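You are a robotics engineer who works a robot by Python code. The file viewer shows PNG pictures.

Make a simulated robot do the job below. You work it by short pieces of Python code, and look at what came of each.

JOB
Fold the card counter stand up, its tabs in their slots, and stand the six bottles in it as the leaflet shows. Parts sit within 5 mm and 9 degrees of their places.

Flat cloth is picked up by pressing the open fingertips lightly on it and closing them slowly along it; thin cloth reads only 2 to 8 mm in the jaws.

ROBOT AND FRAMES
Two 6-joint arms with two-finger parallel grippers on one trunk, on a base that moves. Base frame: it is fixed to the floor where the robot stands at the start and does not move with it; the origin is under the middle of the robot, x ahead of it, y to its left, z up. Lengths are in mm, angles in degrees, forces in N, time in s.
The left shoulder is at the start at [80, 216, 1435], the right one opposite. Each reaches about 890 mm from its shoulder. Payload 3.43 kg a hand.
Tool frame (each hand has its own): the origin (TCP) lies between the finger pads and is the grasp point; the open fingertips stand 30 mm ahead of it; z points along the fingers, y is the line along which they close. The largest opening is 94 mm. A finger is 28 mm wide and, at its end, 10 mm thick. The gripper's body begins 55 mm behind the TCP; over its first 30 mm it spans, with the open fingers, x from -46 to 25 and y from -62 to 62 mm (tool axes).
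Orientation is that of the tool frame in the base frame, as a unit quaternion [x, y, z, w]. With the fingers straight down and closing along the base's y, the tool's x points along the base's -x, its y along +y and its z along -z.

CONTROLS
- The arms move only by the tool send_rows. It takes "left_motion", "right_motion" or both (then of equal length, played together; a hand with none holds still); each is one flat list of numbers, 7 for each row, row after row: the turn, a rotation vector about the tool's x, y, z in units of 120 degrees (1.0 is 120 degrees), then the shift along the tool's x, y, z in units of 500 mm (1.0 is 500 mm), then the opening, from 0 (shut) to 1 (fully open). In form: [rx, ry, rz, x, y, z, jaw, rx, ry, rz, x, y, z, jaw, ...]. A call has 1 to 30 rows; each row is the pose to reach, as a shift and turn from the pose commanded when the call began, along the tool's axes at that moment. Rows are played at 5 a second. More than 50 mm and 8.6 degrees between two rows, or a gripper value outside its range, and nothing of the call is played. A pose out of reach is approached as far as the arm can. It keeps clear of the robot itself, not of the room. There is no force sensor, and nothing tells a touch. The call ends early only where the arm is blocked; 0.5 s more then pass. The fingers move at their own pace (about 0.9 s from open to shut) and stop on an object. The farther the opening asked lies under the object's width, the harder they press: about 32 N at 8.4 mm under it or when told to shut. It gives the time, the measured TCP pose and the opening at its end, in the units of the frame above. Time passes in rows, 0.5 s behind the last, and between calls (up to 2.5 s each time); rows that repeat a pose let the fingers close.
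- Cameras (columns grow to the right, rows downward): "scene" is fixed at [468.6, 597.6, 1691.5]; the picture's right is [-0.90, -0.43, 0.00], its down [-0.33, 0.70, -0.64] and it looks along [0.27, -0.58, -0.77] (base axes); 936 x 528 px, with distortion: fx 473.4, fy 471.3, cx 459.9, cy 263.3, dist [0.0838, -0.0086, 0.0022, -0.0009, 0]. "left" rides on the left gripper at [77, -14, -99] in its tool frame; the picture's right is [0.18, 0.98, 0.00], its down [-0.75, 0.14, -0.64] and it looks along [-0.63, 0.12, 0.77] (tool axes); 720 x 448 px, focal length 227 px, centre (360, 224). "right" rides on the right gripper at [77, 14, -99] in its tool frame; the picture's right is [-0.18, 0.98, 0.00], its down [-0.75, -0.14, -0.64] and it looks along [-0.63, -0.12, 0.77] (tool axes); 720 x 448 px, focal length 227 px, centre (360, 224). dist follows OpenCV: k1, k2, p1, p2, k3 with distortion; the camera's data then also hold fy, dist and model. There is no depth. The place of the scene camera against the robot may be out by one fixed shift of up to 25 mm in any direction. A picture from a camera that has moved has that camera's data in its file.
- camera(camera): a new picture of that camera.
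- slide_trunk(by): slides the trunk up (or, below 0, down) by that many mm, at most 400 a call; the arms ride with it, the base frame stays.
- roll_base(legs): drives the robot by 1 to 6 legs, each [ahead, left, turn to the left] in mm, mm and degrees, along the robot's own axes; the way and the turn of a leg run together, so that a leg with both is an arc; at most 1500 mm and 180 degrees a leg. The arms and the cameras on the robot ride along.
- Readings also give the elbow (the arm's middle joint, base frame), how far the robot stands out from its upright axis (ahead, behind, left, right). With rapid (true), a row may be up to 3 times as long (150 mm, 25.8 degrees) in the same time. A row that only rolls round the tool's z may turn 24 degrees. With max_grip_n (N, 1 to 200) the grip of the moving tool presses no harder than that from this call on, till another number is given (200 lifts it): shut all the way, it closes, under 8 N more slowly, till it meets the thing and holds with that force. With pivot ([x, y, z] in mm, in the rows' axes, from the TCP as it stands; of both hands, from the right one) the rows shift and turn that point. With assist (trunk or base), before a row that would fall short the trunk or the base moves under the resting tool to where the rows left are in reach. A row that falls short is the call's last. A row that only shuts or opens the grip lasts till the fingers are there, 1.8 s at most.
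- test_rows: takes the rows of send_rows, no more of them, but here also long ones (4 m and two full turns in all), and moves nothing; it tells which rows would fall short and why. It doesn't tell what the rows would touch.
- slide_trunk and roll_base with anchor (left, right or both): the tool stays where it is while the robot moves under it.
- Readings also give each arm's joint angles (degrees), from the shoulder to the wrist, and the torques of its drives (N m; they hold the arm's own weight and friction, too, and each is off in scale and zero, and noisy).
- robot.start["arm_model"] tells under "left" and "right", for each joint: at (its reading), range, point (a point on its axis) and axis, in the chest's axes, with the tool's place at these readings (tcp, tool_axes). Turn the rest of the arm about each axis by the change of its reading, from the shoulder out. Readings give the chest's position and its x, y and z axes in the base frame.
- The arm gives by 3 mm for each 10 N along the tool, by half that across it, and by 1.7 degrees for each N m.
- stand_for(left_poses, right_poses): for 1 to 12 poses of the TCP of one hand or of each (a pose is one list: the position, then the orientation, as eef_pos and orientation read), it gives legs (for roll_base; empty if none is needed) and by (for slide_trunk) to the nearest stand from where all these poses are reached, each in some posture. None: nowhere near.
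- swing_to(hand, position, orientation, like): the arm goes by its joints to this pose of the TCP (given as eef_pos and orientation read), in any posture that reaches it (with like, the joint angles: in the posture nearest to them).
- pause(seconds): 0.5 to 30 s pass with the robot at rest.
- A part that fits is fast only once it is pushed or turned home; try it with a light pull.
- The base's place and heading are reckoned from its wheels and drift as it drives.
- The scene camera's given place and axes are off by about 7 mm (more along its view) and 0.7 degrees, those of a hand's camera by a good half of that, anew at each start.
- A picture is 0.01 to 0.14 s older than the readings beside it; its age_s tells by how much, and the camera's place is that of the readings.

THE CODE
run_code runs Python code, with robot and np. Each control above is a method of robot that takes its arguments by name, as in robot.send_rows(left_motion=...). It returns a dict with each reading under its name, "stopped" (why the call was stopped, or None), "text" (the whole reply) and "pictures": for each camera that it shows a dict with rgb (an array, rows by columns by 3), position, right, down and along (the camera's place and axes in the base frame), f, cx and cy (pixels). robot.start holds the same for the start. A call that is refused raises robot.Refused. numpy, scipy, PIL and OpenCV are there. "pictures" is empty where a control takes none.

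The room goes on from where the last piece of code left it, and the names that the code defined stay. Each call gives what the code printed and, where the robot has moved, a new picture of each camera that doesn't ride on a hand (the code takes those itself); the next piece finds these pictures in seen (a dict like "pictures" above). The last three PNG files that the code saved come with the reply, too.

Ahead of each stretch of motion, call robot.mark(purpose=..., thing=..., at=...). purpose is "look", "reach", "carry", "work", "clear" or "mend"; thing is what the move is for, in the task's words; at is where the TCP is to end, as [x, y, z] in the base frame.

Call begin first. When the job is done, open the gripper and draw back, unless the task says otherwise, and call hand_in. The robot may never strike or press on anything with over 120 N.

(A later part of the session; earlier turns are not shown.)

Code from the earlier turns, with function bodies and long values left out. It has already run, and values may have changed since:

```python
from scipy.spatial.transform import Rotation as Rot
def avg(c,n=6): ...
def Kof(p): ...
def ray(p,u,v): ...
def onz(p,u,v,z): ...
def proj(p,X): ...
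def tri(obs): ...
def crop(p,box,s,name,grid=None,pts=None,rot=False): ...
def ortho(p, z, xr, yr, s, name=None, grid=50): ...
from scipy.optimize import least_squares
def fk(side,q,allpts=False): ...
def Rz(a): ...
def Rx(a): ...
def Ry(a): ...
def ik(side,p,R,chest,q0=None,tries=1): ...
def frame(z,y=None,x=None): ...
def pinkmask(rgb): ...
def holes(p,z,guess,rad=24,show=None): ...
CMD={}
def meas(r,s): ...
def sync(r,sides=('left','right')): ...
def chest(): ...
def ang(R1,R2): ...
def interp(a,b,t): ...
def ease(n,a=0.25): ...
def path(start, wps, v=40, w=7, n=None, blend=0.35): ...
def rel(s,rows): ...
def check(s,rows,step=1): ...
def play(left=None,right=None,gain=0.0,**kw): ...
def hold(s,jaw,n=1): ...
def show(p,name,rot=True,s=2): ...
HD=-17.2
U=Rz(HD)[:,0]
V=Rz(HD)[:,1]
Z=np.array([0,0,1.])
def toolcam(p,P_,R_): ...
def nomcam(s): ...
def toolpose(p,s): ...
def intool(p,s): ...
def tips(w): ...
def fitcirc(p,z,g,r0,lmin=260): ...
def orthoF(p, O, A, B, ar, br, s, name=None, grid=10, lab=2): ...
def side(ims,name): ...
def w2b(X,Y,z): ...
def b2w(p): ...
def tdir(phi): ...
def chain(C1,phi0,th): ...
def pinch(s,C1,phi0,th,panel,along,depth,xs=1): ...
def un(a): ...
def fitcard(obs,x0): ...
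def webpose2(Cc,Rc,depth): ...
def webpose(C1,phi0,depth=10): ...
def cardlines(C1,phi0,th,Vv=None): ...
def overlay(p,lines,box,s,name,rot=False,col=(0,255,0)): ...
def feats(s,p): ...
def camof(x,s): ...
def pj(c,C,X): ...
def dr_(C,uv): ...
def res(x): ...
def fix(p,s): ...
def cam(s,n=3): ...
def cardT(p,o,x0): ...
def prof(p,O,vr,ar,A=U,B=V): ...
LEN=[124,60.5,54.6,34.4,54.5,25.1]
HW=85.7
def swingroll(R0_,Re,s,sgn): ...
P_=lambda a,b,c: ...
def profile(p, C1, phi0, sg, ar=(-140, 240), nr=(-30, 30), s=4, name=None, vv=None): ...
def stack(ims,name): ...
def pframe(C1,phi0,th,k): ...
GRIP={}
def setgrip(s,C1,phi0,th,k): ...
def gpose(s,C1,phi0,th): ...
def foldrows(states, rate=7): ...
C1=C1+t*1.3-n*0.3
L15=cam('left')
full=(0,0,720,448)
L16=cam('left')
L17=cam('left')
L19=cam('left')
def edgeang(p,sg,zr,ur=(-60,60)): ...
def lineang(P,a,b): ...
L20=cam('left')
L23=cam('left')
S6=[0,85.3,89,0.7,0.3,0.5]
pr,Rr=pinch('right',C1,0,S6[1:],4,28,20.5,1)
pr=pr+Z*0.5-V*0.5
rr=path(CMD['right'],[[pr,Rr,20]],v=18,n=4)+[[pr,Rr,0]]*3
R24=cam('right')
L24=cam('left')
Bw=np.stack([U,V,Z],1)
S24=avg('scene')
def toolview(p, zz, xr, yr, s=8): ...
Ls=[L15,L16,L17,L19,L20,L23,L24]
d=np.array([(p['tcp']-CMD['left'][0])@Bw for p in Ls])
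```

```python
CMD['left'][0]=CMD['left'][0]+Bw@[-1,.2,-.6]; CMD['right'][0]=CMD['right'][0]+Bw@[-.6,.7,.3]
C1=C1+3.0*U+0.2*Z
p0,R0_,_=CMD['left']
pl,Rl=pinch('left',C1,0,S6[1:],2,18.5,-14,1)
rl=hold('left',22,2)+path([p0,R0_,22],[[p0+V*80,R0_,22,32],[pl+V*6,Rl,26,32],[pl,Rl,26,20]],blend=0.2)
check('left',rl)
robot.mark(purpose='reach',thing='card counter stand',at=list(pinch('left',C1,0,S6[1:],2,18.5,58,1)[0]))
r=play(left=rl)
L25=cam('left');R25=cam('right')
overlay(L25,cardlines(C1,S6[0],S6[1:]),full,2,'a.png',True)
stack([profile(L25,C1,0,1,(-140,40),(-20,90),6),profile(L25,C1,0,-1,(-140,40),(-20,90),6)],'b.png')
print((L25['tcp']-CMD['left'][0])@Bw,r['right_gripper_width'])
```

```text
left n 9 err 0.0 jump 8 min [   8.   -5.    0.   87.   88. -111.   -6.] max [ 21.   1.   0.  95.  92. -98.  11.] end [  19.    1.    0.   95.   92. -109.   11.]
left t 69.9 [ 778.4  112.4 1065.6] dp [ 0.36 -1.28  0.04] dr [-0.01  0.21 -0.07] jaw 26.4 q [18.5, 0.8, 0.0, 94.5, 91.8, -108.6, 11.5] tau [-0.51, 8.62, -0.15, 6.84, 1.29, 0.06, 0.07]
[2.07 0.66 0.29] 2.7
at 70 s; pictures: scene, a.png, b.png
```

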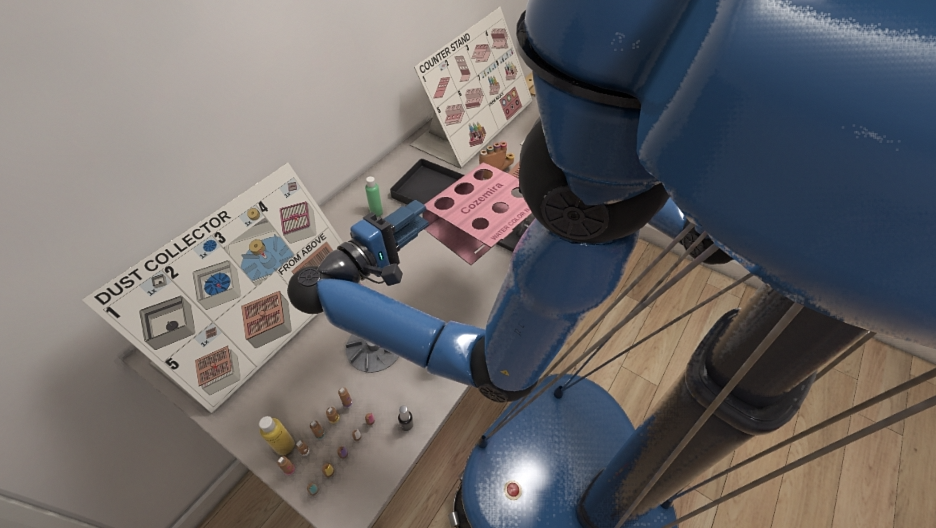

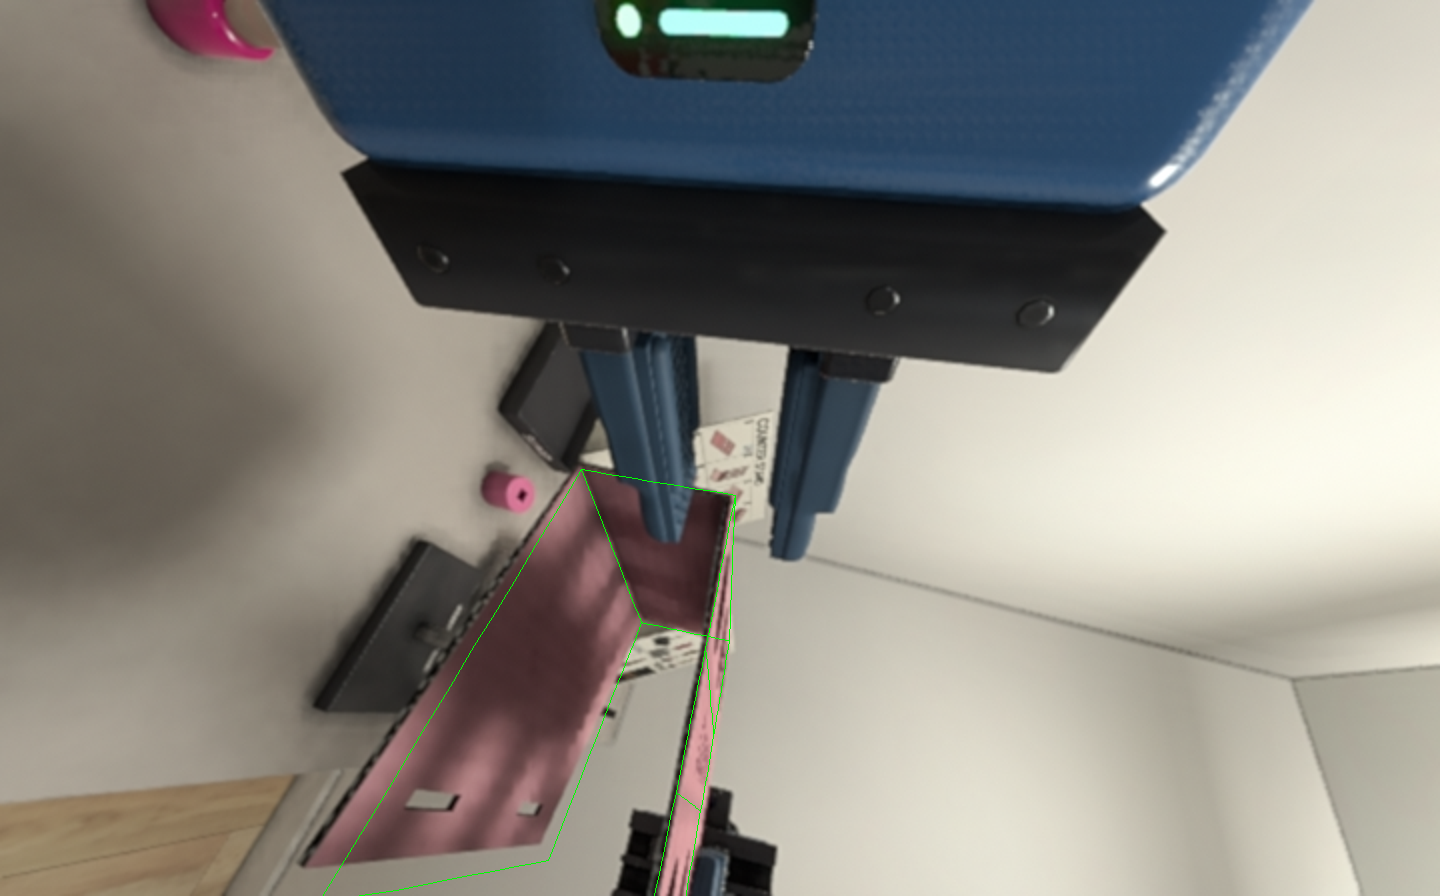

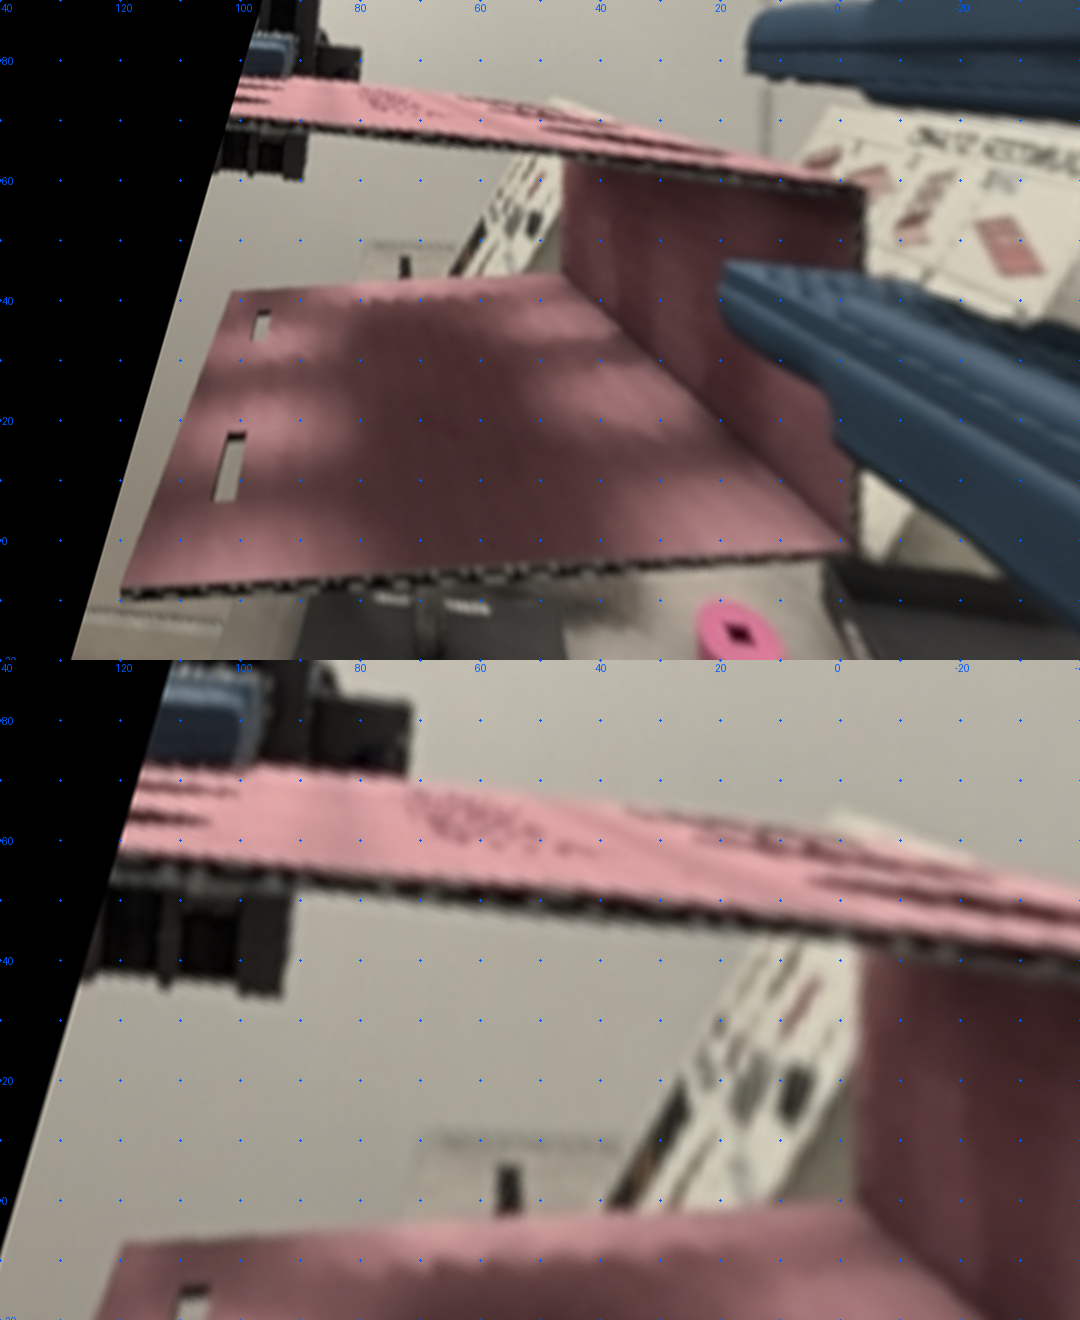

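```python
CMD['left'][0]=CMD['left'][0]+Bw@[.9,.2,.1]
C1=C1+2.1*U-2.3*Z
S7=[3.4,85.6,84.4,0.8,0.9,0.5]
pl,Rl=pinch('left',C1,S7[0],S7[1:],2,19,58,1)
rl=path(CMD['left'],[[pl,Rl,22]],v=22)+[[pl,Rl,0]]*3
r=play(left=rl)
L26=cam('left');R26=cam('right')
overlay(L26,cardlines(C1,S7[0],S7[1:]),full,2,'a.png',True)
setgrip('left',C1,S7[0],S7[1:],2); setgrip('right',C1,S7[0],S7[1:],4); print(GRIP)
print((L26['tcp']-CMD['left'][0])@Bw,(R26['tcp']-CMD['right'][0])@Bw)
```

```text
left t 72.4 [ 752.9   43.9 1062.9] dp [-1.68 -1.67 -0.9 ] dr [-0.15  0.15  0.1 ] jaw 6.8 q [7.2, -2.4, 0.0, 97.5, 90.8, -97.2, 11.8] tau [-0.49, 7.94, -0.05, 6.8, 1.11, 0.04, 0.05]
{'left': (2, array([19. , 57.7,  0. ]), array([[ 1.,  0., -0.],
       [ 0.,  0., -1.],
       [ 0.,  1.,  0.]])), 'right': (4, array([ 30.05, -95.  ,  -1.11]), array([[ 1.,  0., -0.],
       [ 0.,  0.,  1.],
       [ 0., -1., -0.]]))}
[-1.25 -0.39 -0.07] [ 0.16 -1.   -0.73]
at 72 s; pictures: scene, a.png
```

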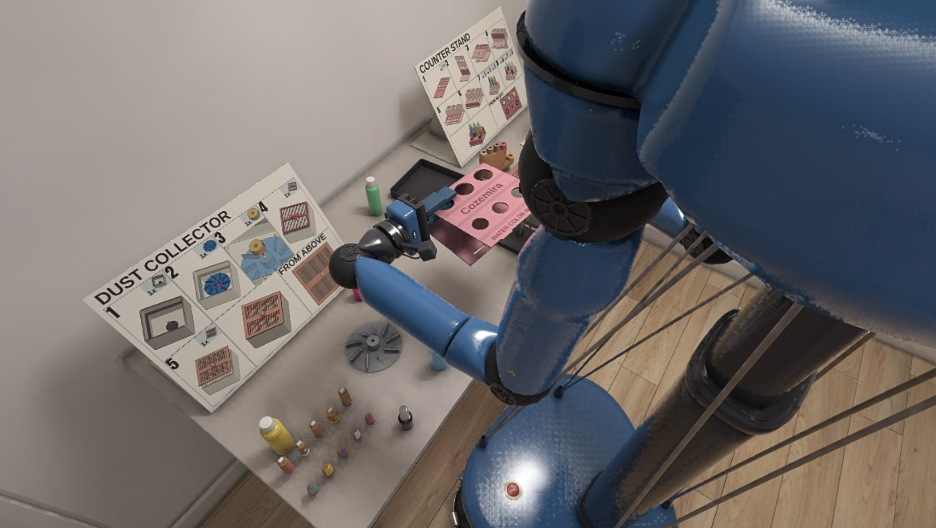

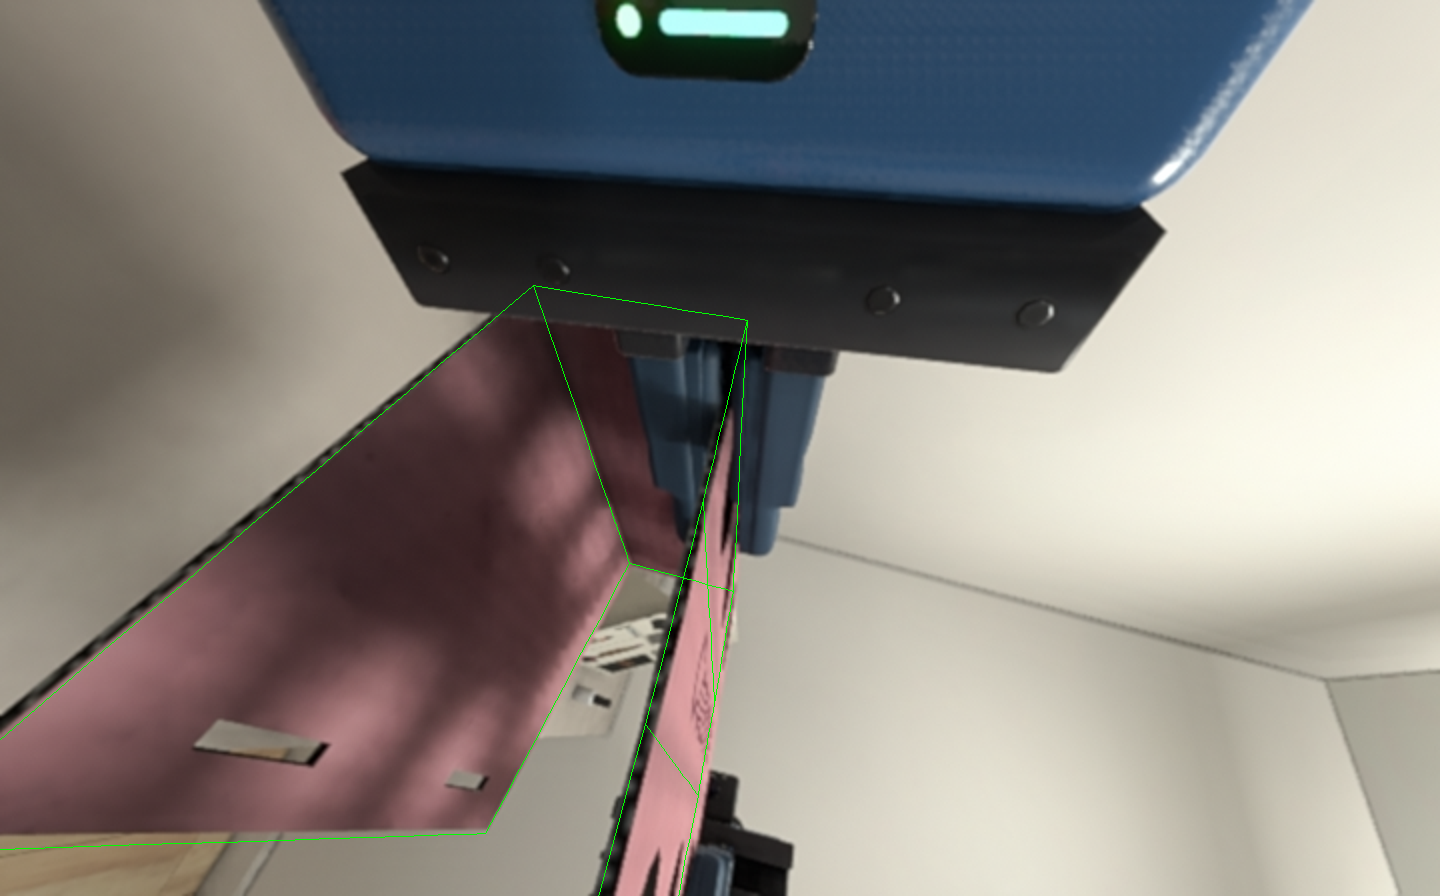

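```python
b=S7[:3]
S8=b+[136,-125,0.5]
rl,rr=foldrows([S7,b+[18,-5,.5],b+[95,-85,.5],S8],rate=7)
check('right',rr)
robot.mark(purpose='work',thing='card counter stand',at=list(rr[-1][0]))
r=play(right=rr); print(r['left_joint torques'],r['left_gripper_width'])
L27=cam('left');R27=cam('right')
overlay(L27,cardlines(C1,S8[0],S8[1:]),full,2,'a.png',True)
overlay(R27,cardlines(C1,S8[0],S8[1:]),full,2,'c.png',True)
stack([profile(L27,C1,0,1,(-130,30),(-20,80),7)],'b.png')
```

```text
right n 22 err 0.0 jump 6 min [  16.  -16.    0.   99.   90. -110.   -5.] max [  20.   -8.    0.  112.   92. -106.   10.] end [  16.   -8.    0.   99.   90. -106.   -3.]
right t 77.1 [ 666.9  -88.8 1036.6] dp [-0.9  -1.39 -3.5 ] dr [-0.61  0.27  0.73] jaw 2.7 q [16.6, -7.3, 0.0, 98.5, 89.7, -107.2, -3.5] tau [-1.58, 9.49, -0.91, 8.68, 2.32, 1.84, 0.08]
[-3.89, 4.64, -0.2, 5.62, -0.01, -1.31, 0.08] 6.8
at 77 s; pictures: scene, a.png, c.png, b.png
```

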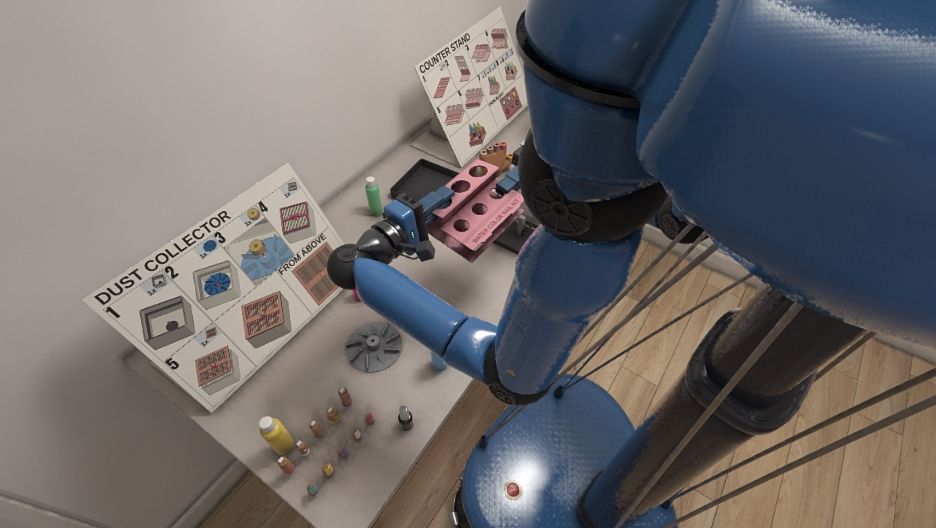

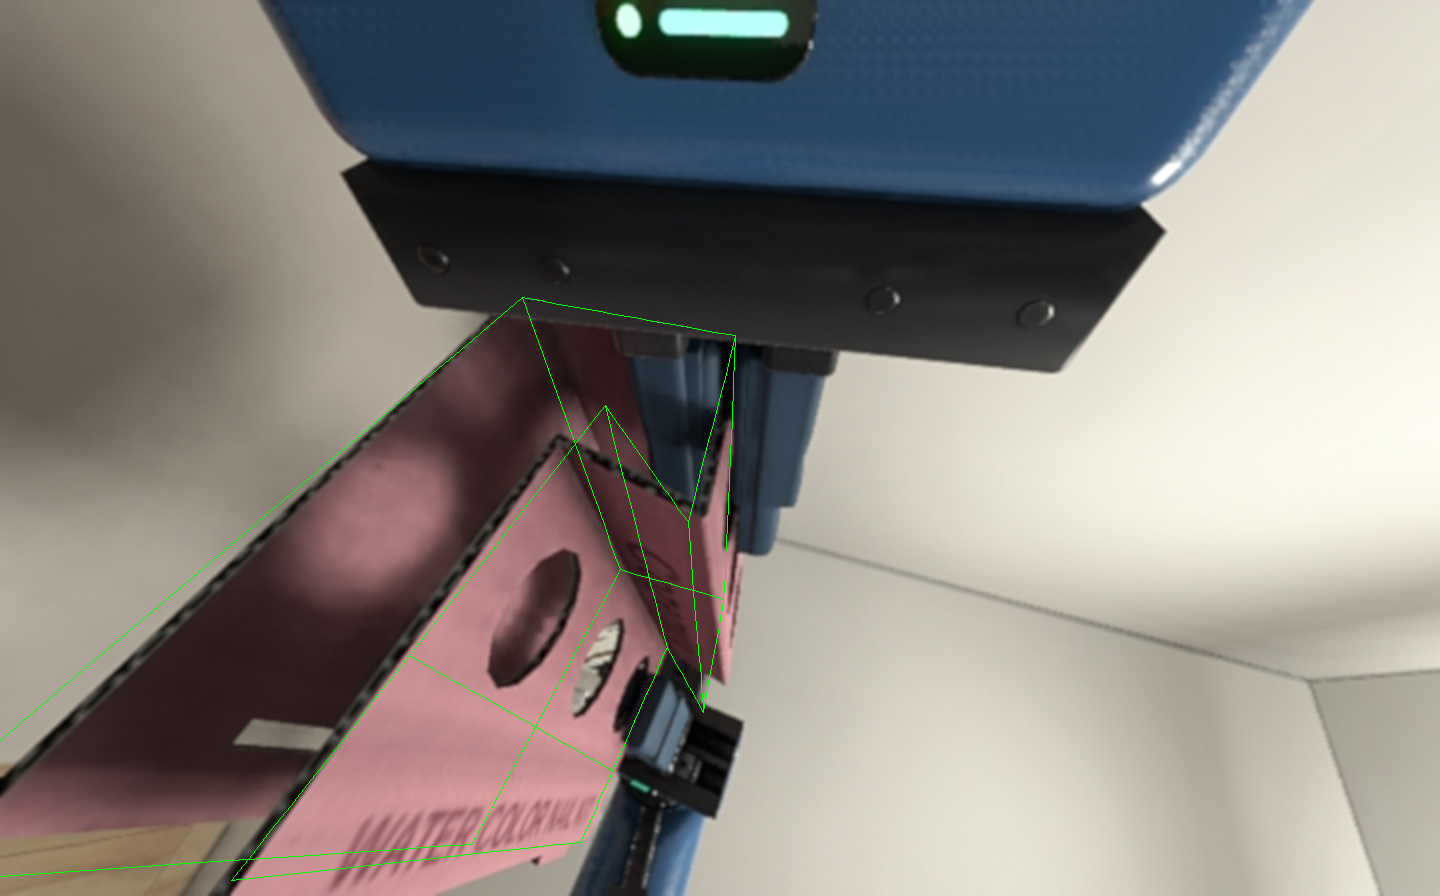

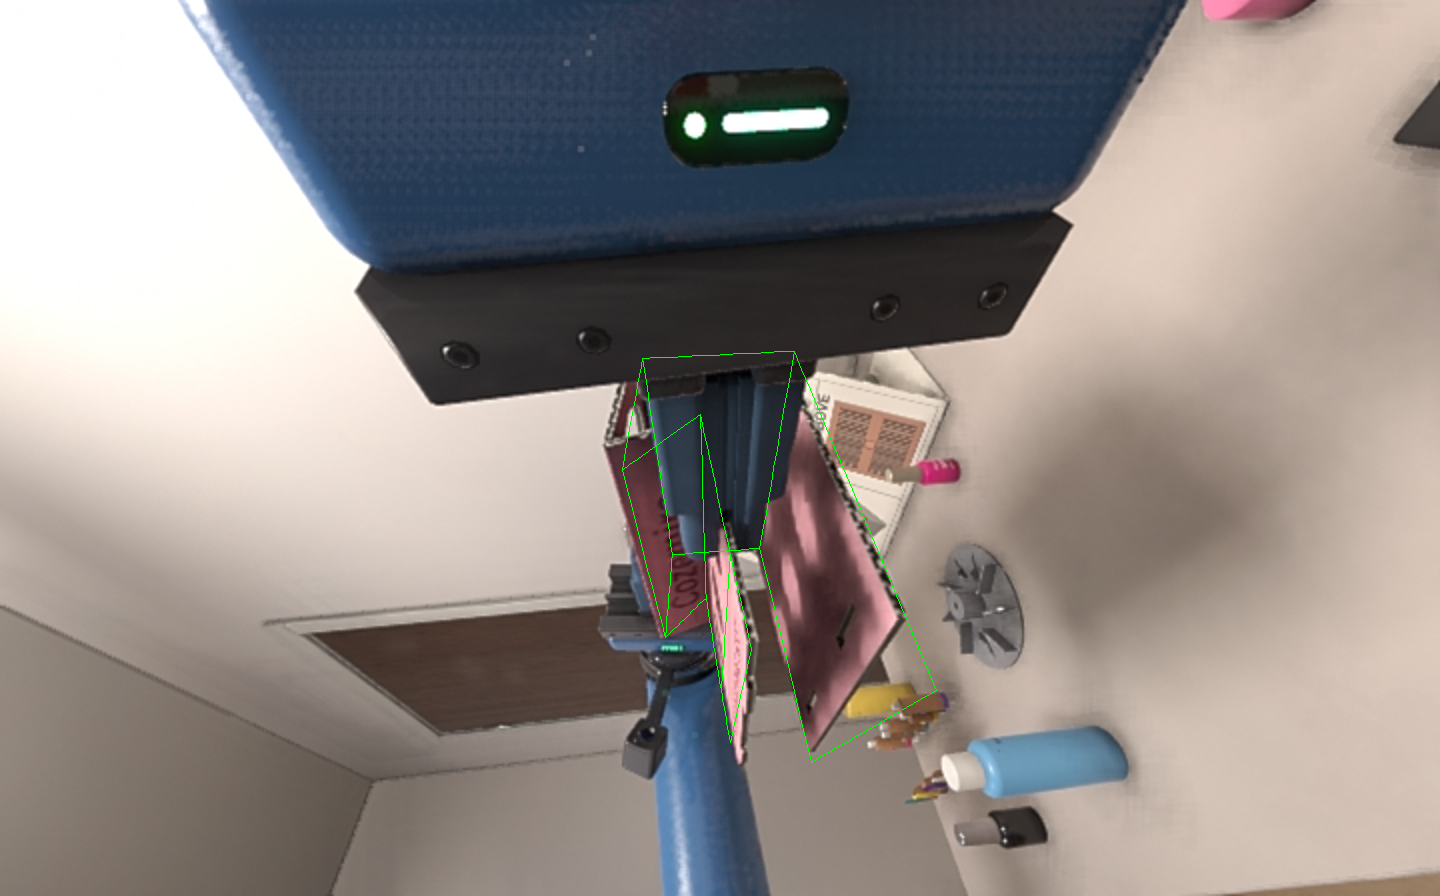

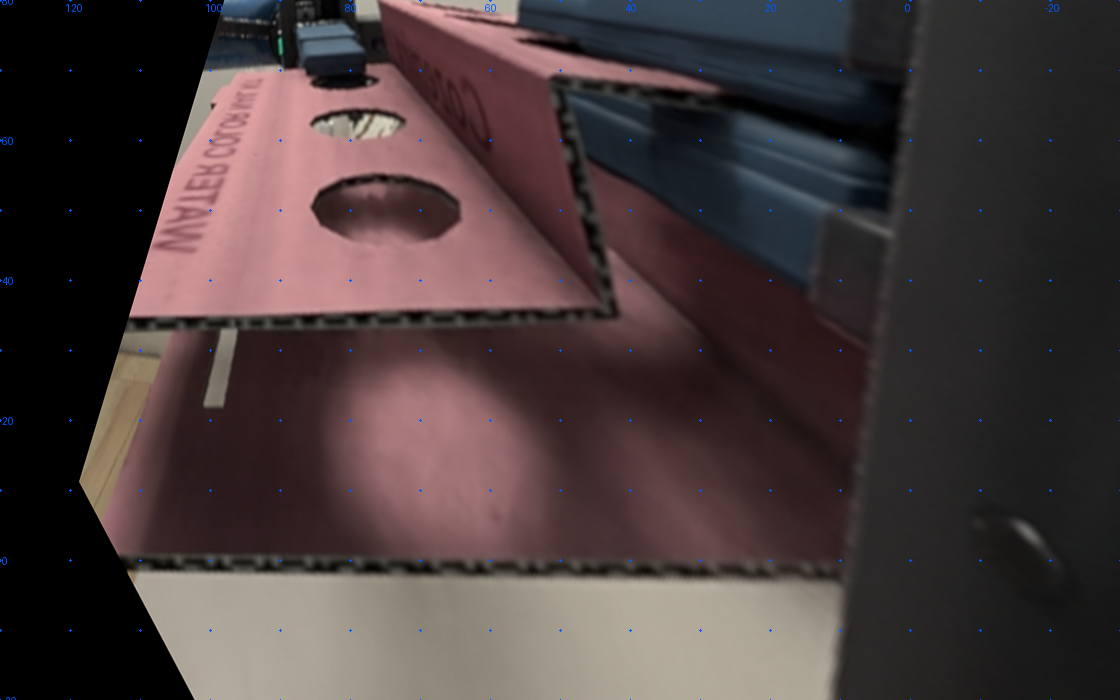

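```python
S9=b+[92,-88,.5]
rl,rr=foldrows([S8,S9],rate=8)
robot.mark(purpose='mend',thing='card counter stand',at=list(rr[-1][0]))
r=play(right=rr); print(r['left_joint torques'])
r=play(right=hold('right',34,1)); print(r['left_joint torques'])
L28=cam('left');R28=cam('right')
overlay(L28,cardlines(C1,S9[0],S9[1:]),full,2,'a.png',True)
overlay(R28,cardlines(C1,S9[0],S9[1:]),full,2,'c.png',True)
stack([profile(L28,C1,0,1,(-130,30),(-20,80),7)],'b.png')
```

```text
right t 79.0 [ 645.6  -81.2 1035.1] dp [ 1.22 -1.04 -0.97] dr [-0.06 -0.18 -0.13] jaw 2.7 q [18.1, -11.0, 0.0, 100.9, 90.0, -108.0, 2.1] tau [-1.33, 5.71, -0.95, 6.98, 0.87, 0.18, 0.11]
[-2.66, 7.5, -0.22, 6.77, 1.44, 0.25, 0.08]
right t 80.0 [ 645.   -79.5 1035.6] dp [ 0.62  0.66 -0.47] dr [-0.06 -0.18 -0.13] jaw 33.5 q [17.7, -11.2, 0.0, 101.3, 90.0, -107.6, 2.3] tau [-0.36, 4.71, -0.88, 6.88, 1.11, 0.03, 0.18]
[-0.09, 8.47, -0.09, 6.9, 1.38, 0.01, 0.12]
at 80 s; pictures: scene, a.png, c.png, b.png
```

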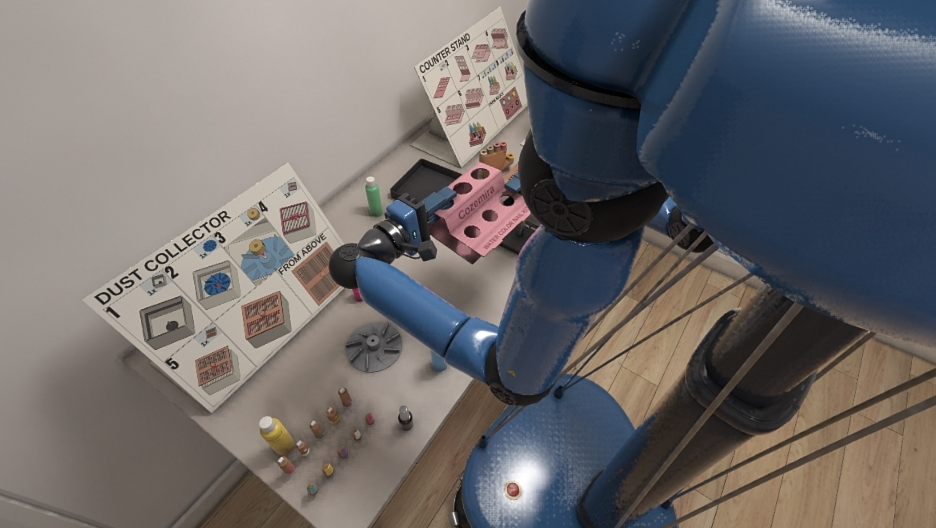

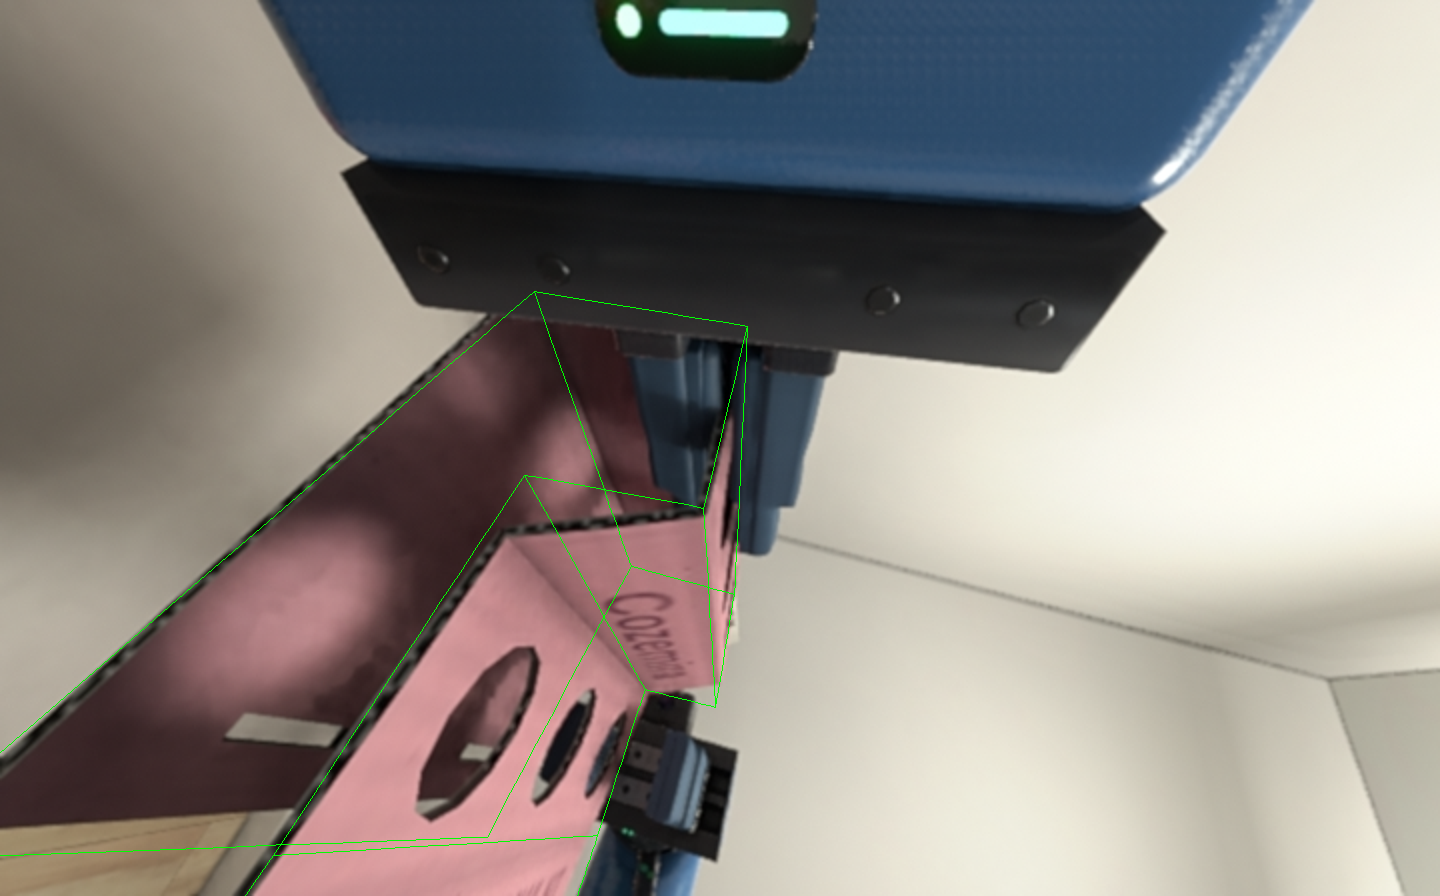

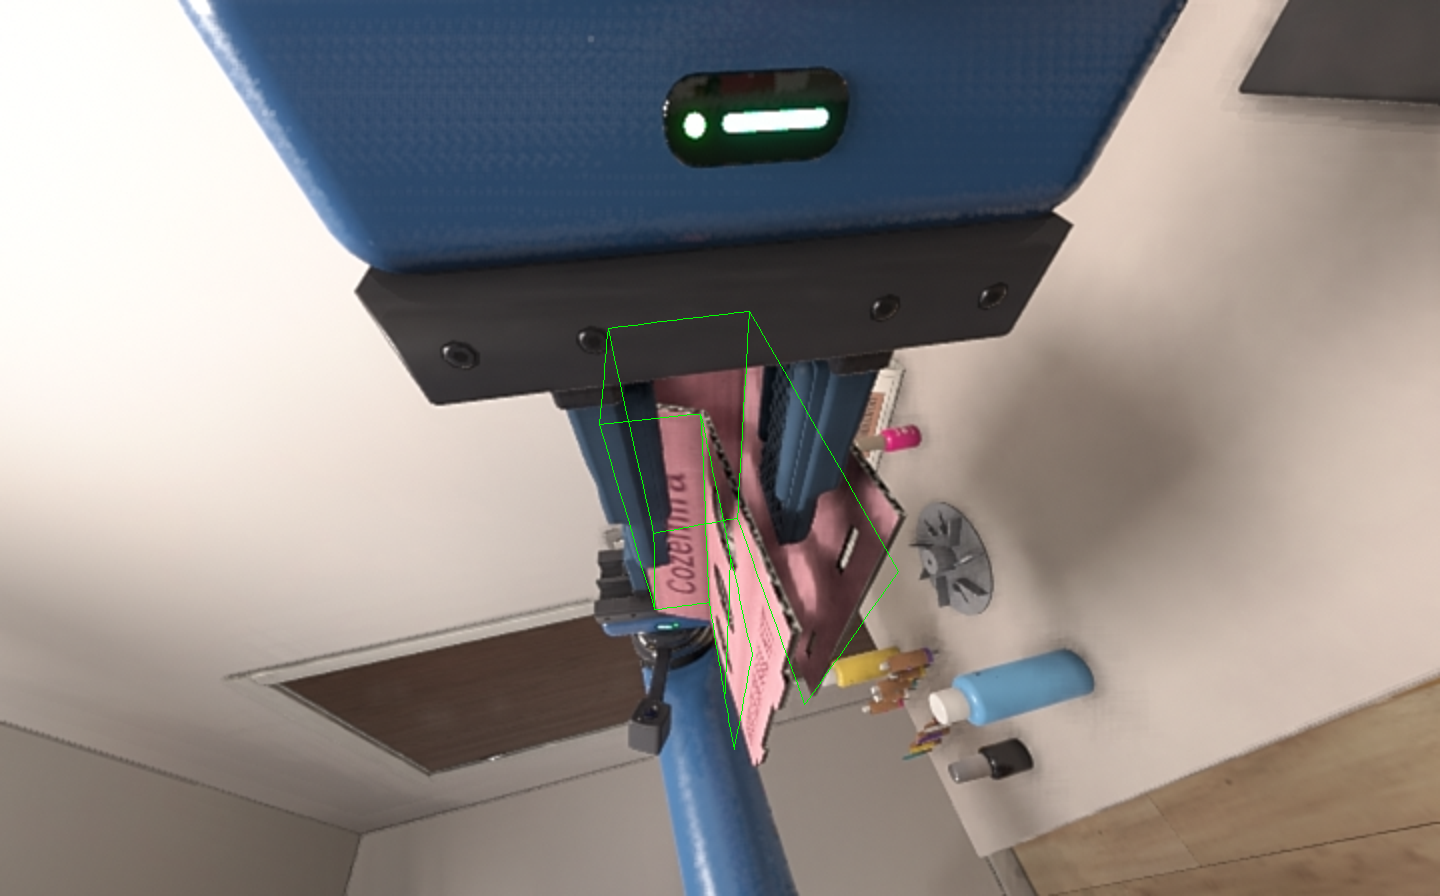

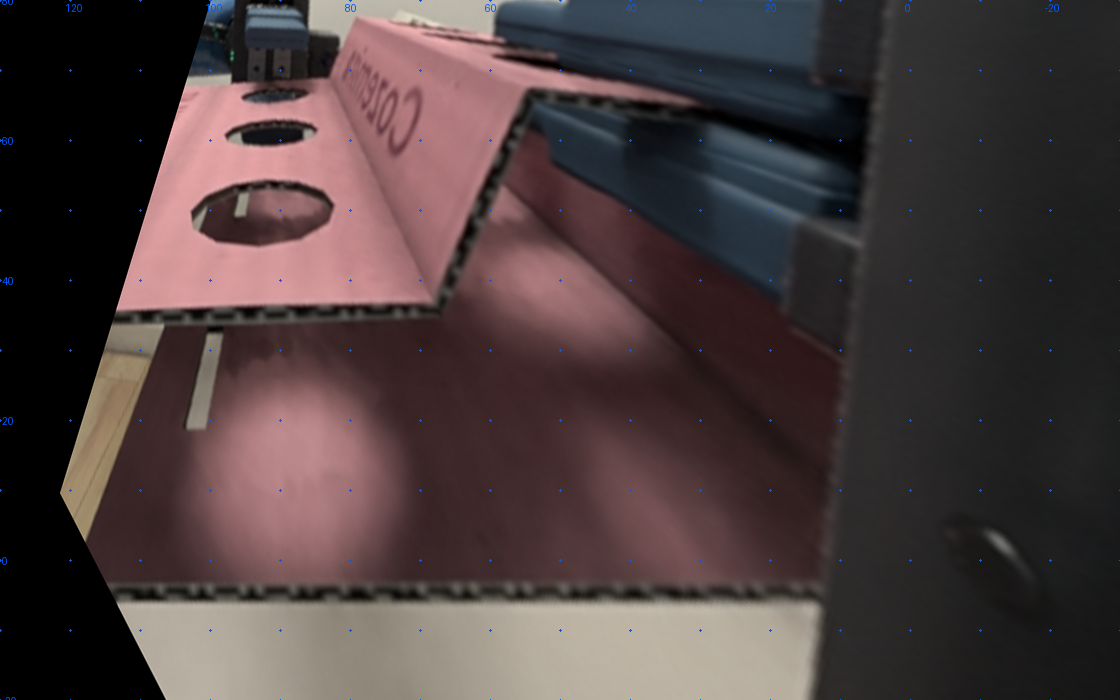

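```python
crop(L28,(340,0,640,200),5,'a.png',10);crop(R28,(255,55,405,260),6,'b.png',10)
```

```text
at 80 s; pictures: a.png, b.png
```

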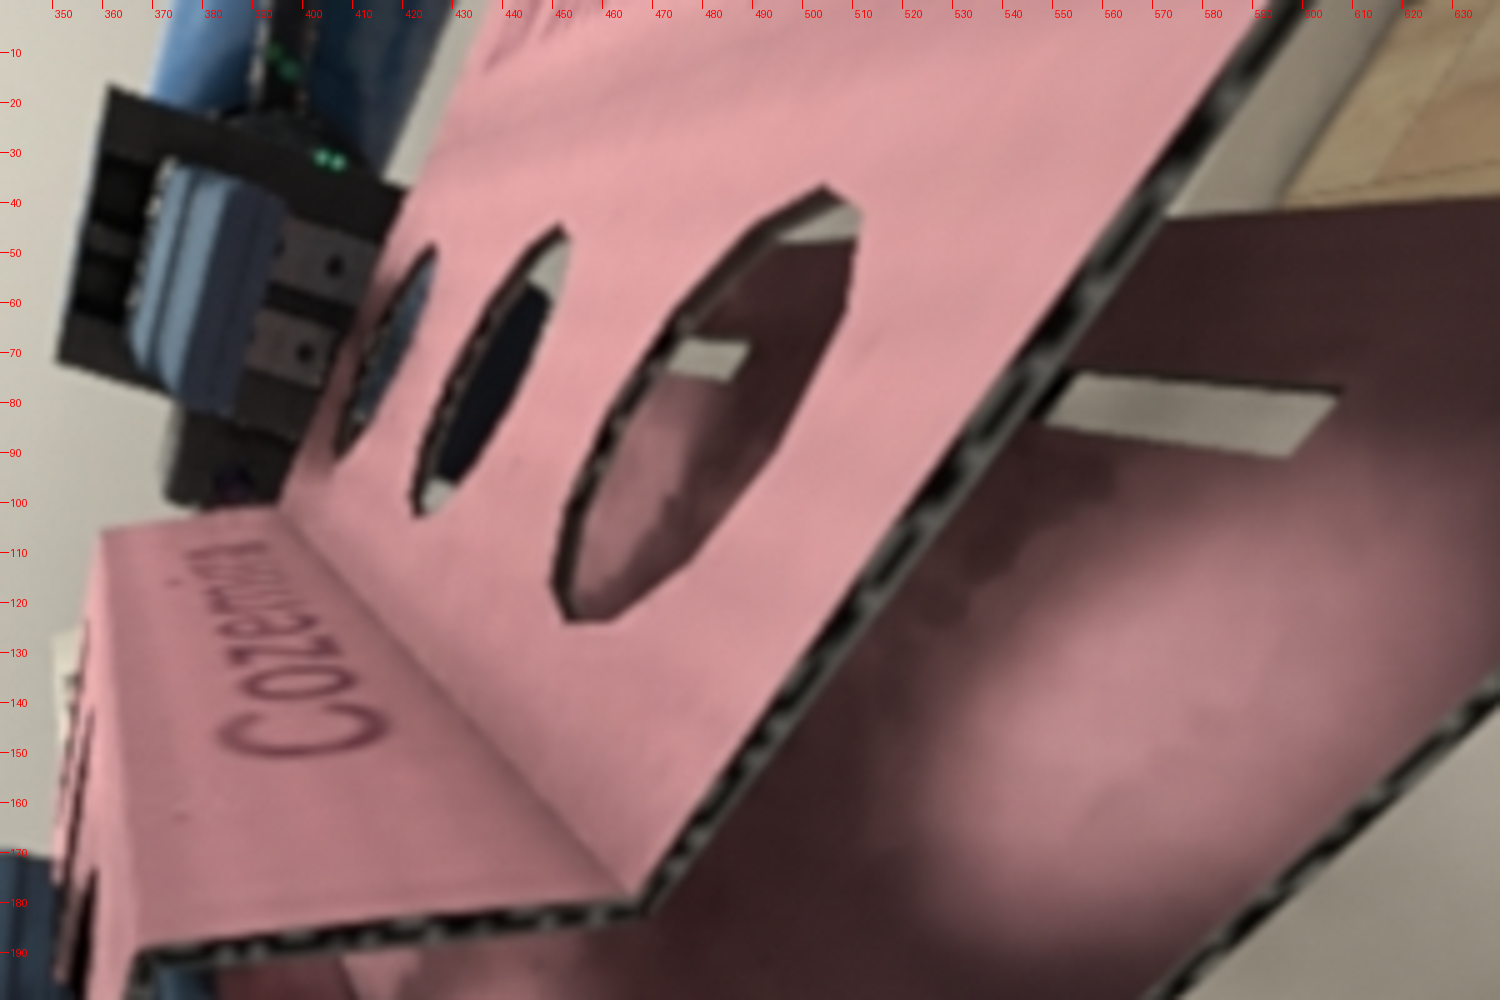

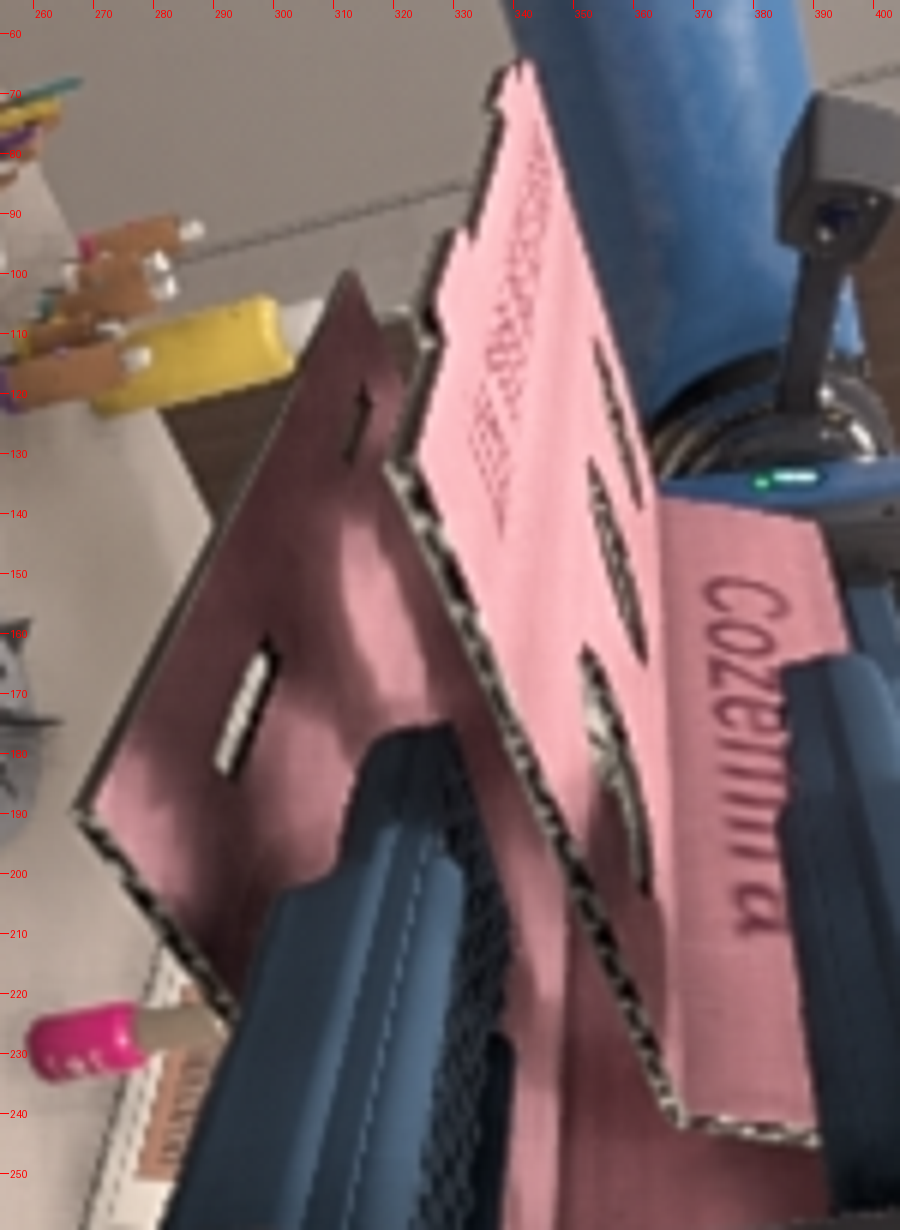

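```python
TH=1.25
def cardframe(x): # x: C(3), yaw, tilt, phi0, th1..5
    return Rz(HD+x[3])@Rx(x[4])
def c2d(a):
    phi=np.radians(a[0]+np.r_[0,np.cumsum(a[1:])]); t=np.stack([np.cos(phi),np.sin(phi)],1); n=np.stack([-np.sin(phi),np.cos(phi)],1)
    pts=[-LEN[0]*t[0],np.zeros(2)]
    for i in range(1,6): pts.append(pts[-1]+LEN[i]*t[i])
    return np.array(pts),t,n
def c3d(x,q,v): return x[:3]+cardframe(x)@np.array([q[0],v,q[1]])
def fitchain(obs,x0,prior=None,verbose=True):
    cams=[]
    for o in obs:
        if not any(o[0] is c for c in cams): cams.append(o[0])
    def f(y,ret=False):
        x=y[:11]; pts,t,n=c2d(x[5:]); e=[]
        for o in obs:
            p=o[0]; dc=y[11:].reshape(-1,3)[[p is c for c in cams].index(True)]; kind,k,v,sf,uv=o[1:6]
            if kind=='pt':
                a,b_=n[max(k-1,0)],n[min(k,5)]; q=pts[k]+sf*TH*(a+b_)/(1+a@b_); e+=list(proj(p,c3d(x,q,v)-dc)[0]-uv)
            elif kind=='on':
                q=pts[k]+o[6]*t[k]+sf*TH*n[k]; e+=list(proj(p,c3d(x,q,v)-dc)[0]-uv)
            else:
                A=c3d(x,pts[k]+sf*TH*n[k],v)-dc-p['position'];B_=c3d(x,pts[k+1]+sf*TH*n[k],v)-dc-p['position']
                m=np.cross(A,B_); e.append(ray(p,*uv)@m/np.linalg.norm(m)*260)
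        if ret: return np.array(e)
        sg=np.array(prior if prior is not None else [30]*3+[10,10]+[30]*6)
        return np.r_[np.array(e)/.7,y[11:]/.8,(x-x0)/sg]
    s=least_squares(f,np.r_[x0,np.zeros(3*len(cams))],loss='soft_l1'); x=s.x[:11]
    if verbose: print('C',(x[:3]-C1)@Bw,'yaw,tilt',x[3:5],'angles',x[5:],'abs',x[5]+np.r_[0,np.cumsum(x[6:])],'\ncam',s.x[11:].reshape(-1,3)@Bw,'\nres',f(s.x,True).round(1))
    return x
def xlines(x):
    pts,t,n=c2d(x[5:]); L=[]
    for v in(HW,-HW):
        for a,b_ in zip(pts,pts[1:]): L.append((c3d(x,a,v),c3d(x,b_,v)))
    for a in pts: L.append((c3d(x,a,HW),c3d(x,a,-HW)))
    return L
obs=[(L28,'pt',4,HW,0,(467.3,181.3)),(L28,'pt',3,HW,0,(368,191.5)),(L28,'pt',4,-HW,-1,(395.2,100.6)),(L28,'pt',3,-HW,-1,(359.6,105.4)),
 (L28,'ln',4,HW,0,(549,70)),(L28,'ln',4,HW,0,(510.5,124)),(L28,'ln',5,HW,0,(595,2)),(L28,'ln',0,HW,0,(573,197)),(L28,'ln',0,HW,0,(637,139)),(L28,'ln',5,-HW,-1,(435.5,2)),(L28,'ln',4,-HW,-1,(420,40)),
 (L28,'ln',2,HW,0,un((721,428))),(L28,'on',0,60,1,(603,84.5),15.5),(L28,'on',0,30,1,(547.5,79.5),15.5),
 (R28,'pt',6,-HW,0,(321,131.8)),(R28,'pt',6,HW,-1,(342.6,63.8)),(R28,'pt',4,-HW,0,(367.7,241.5)),(R28,'pt',4,HW,-1,(364.3,137)),(R28,'pt',3,HW,-1,(390.6,141.3)),(R28,'pt',0,-HW,0,(267.8,190)),(R28,'pt',0,HW,1,(312.7,99)),
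 (R28,'ln',0,-HW,0,(291,222)),(R28,'ln',3,-HW,0,(389,244.3)),(R28,'ln',4,-HW,0,(346,191))]
X28=fitchain(obs,np.r_[C1,3,0,0,85,88,73,-65,0])
overlay(L28,xlines(X28),full,2,'a.png',True);overlay(R28,xlines(X28),(200,30,500,300),4,'b.png',True)
```

```text
C [ 6.48  4.27 -1.71] yaw,tilt [3.82 0.51] angles [  5.14  84.84  83.78  73.25 -63.05   1.01] abs [  5.14  89.98 173.76 247.01 183.96 184.97] 
cam [[ 0.48  0.31 -1.14]
 [-0.49 -0.31  1.15]] 
res [ 0.9 -0.1  0.6 -0.1 -0.2  0.3 -0.8 -0.1  0.6  0.9 -0.7  1.2  0.8 -1.  -0.4  0.4 -0.5  0.4 -0.3 -0.6  0.2  0.1 -0.3 -0.2 -0.2  0.4 -0.2  0.5  0.5  1.  -0.7
 -0.8  0.4 -0.5  0.1  0.2 -0.6]
at 80 s; pictures: a.png, b.png
```

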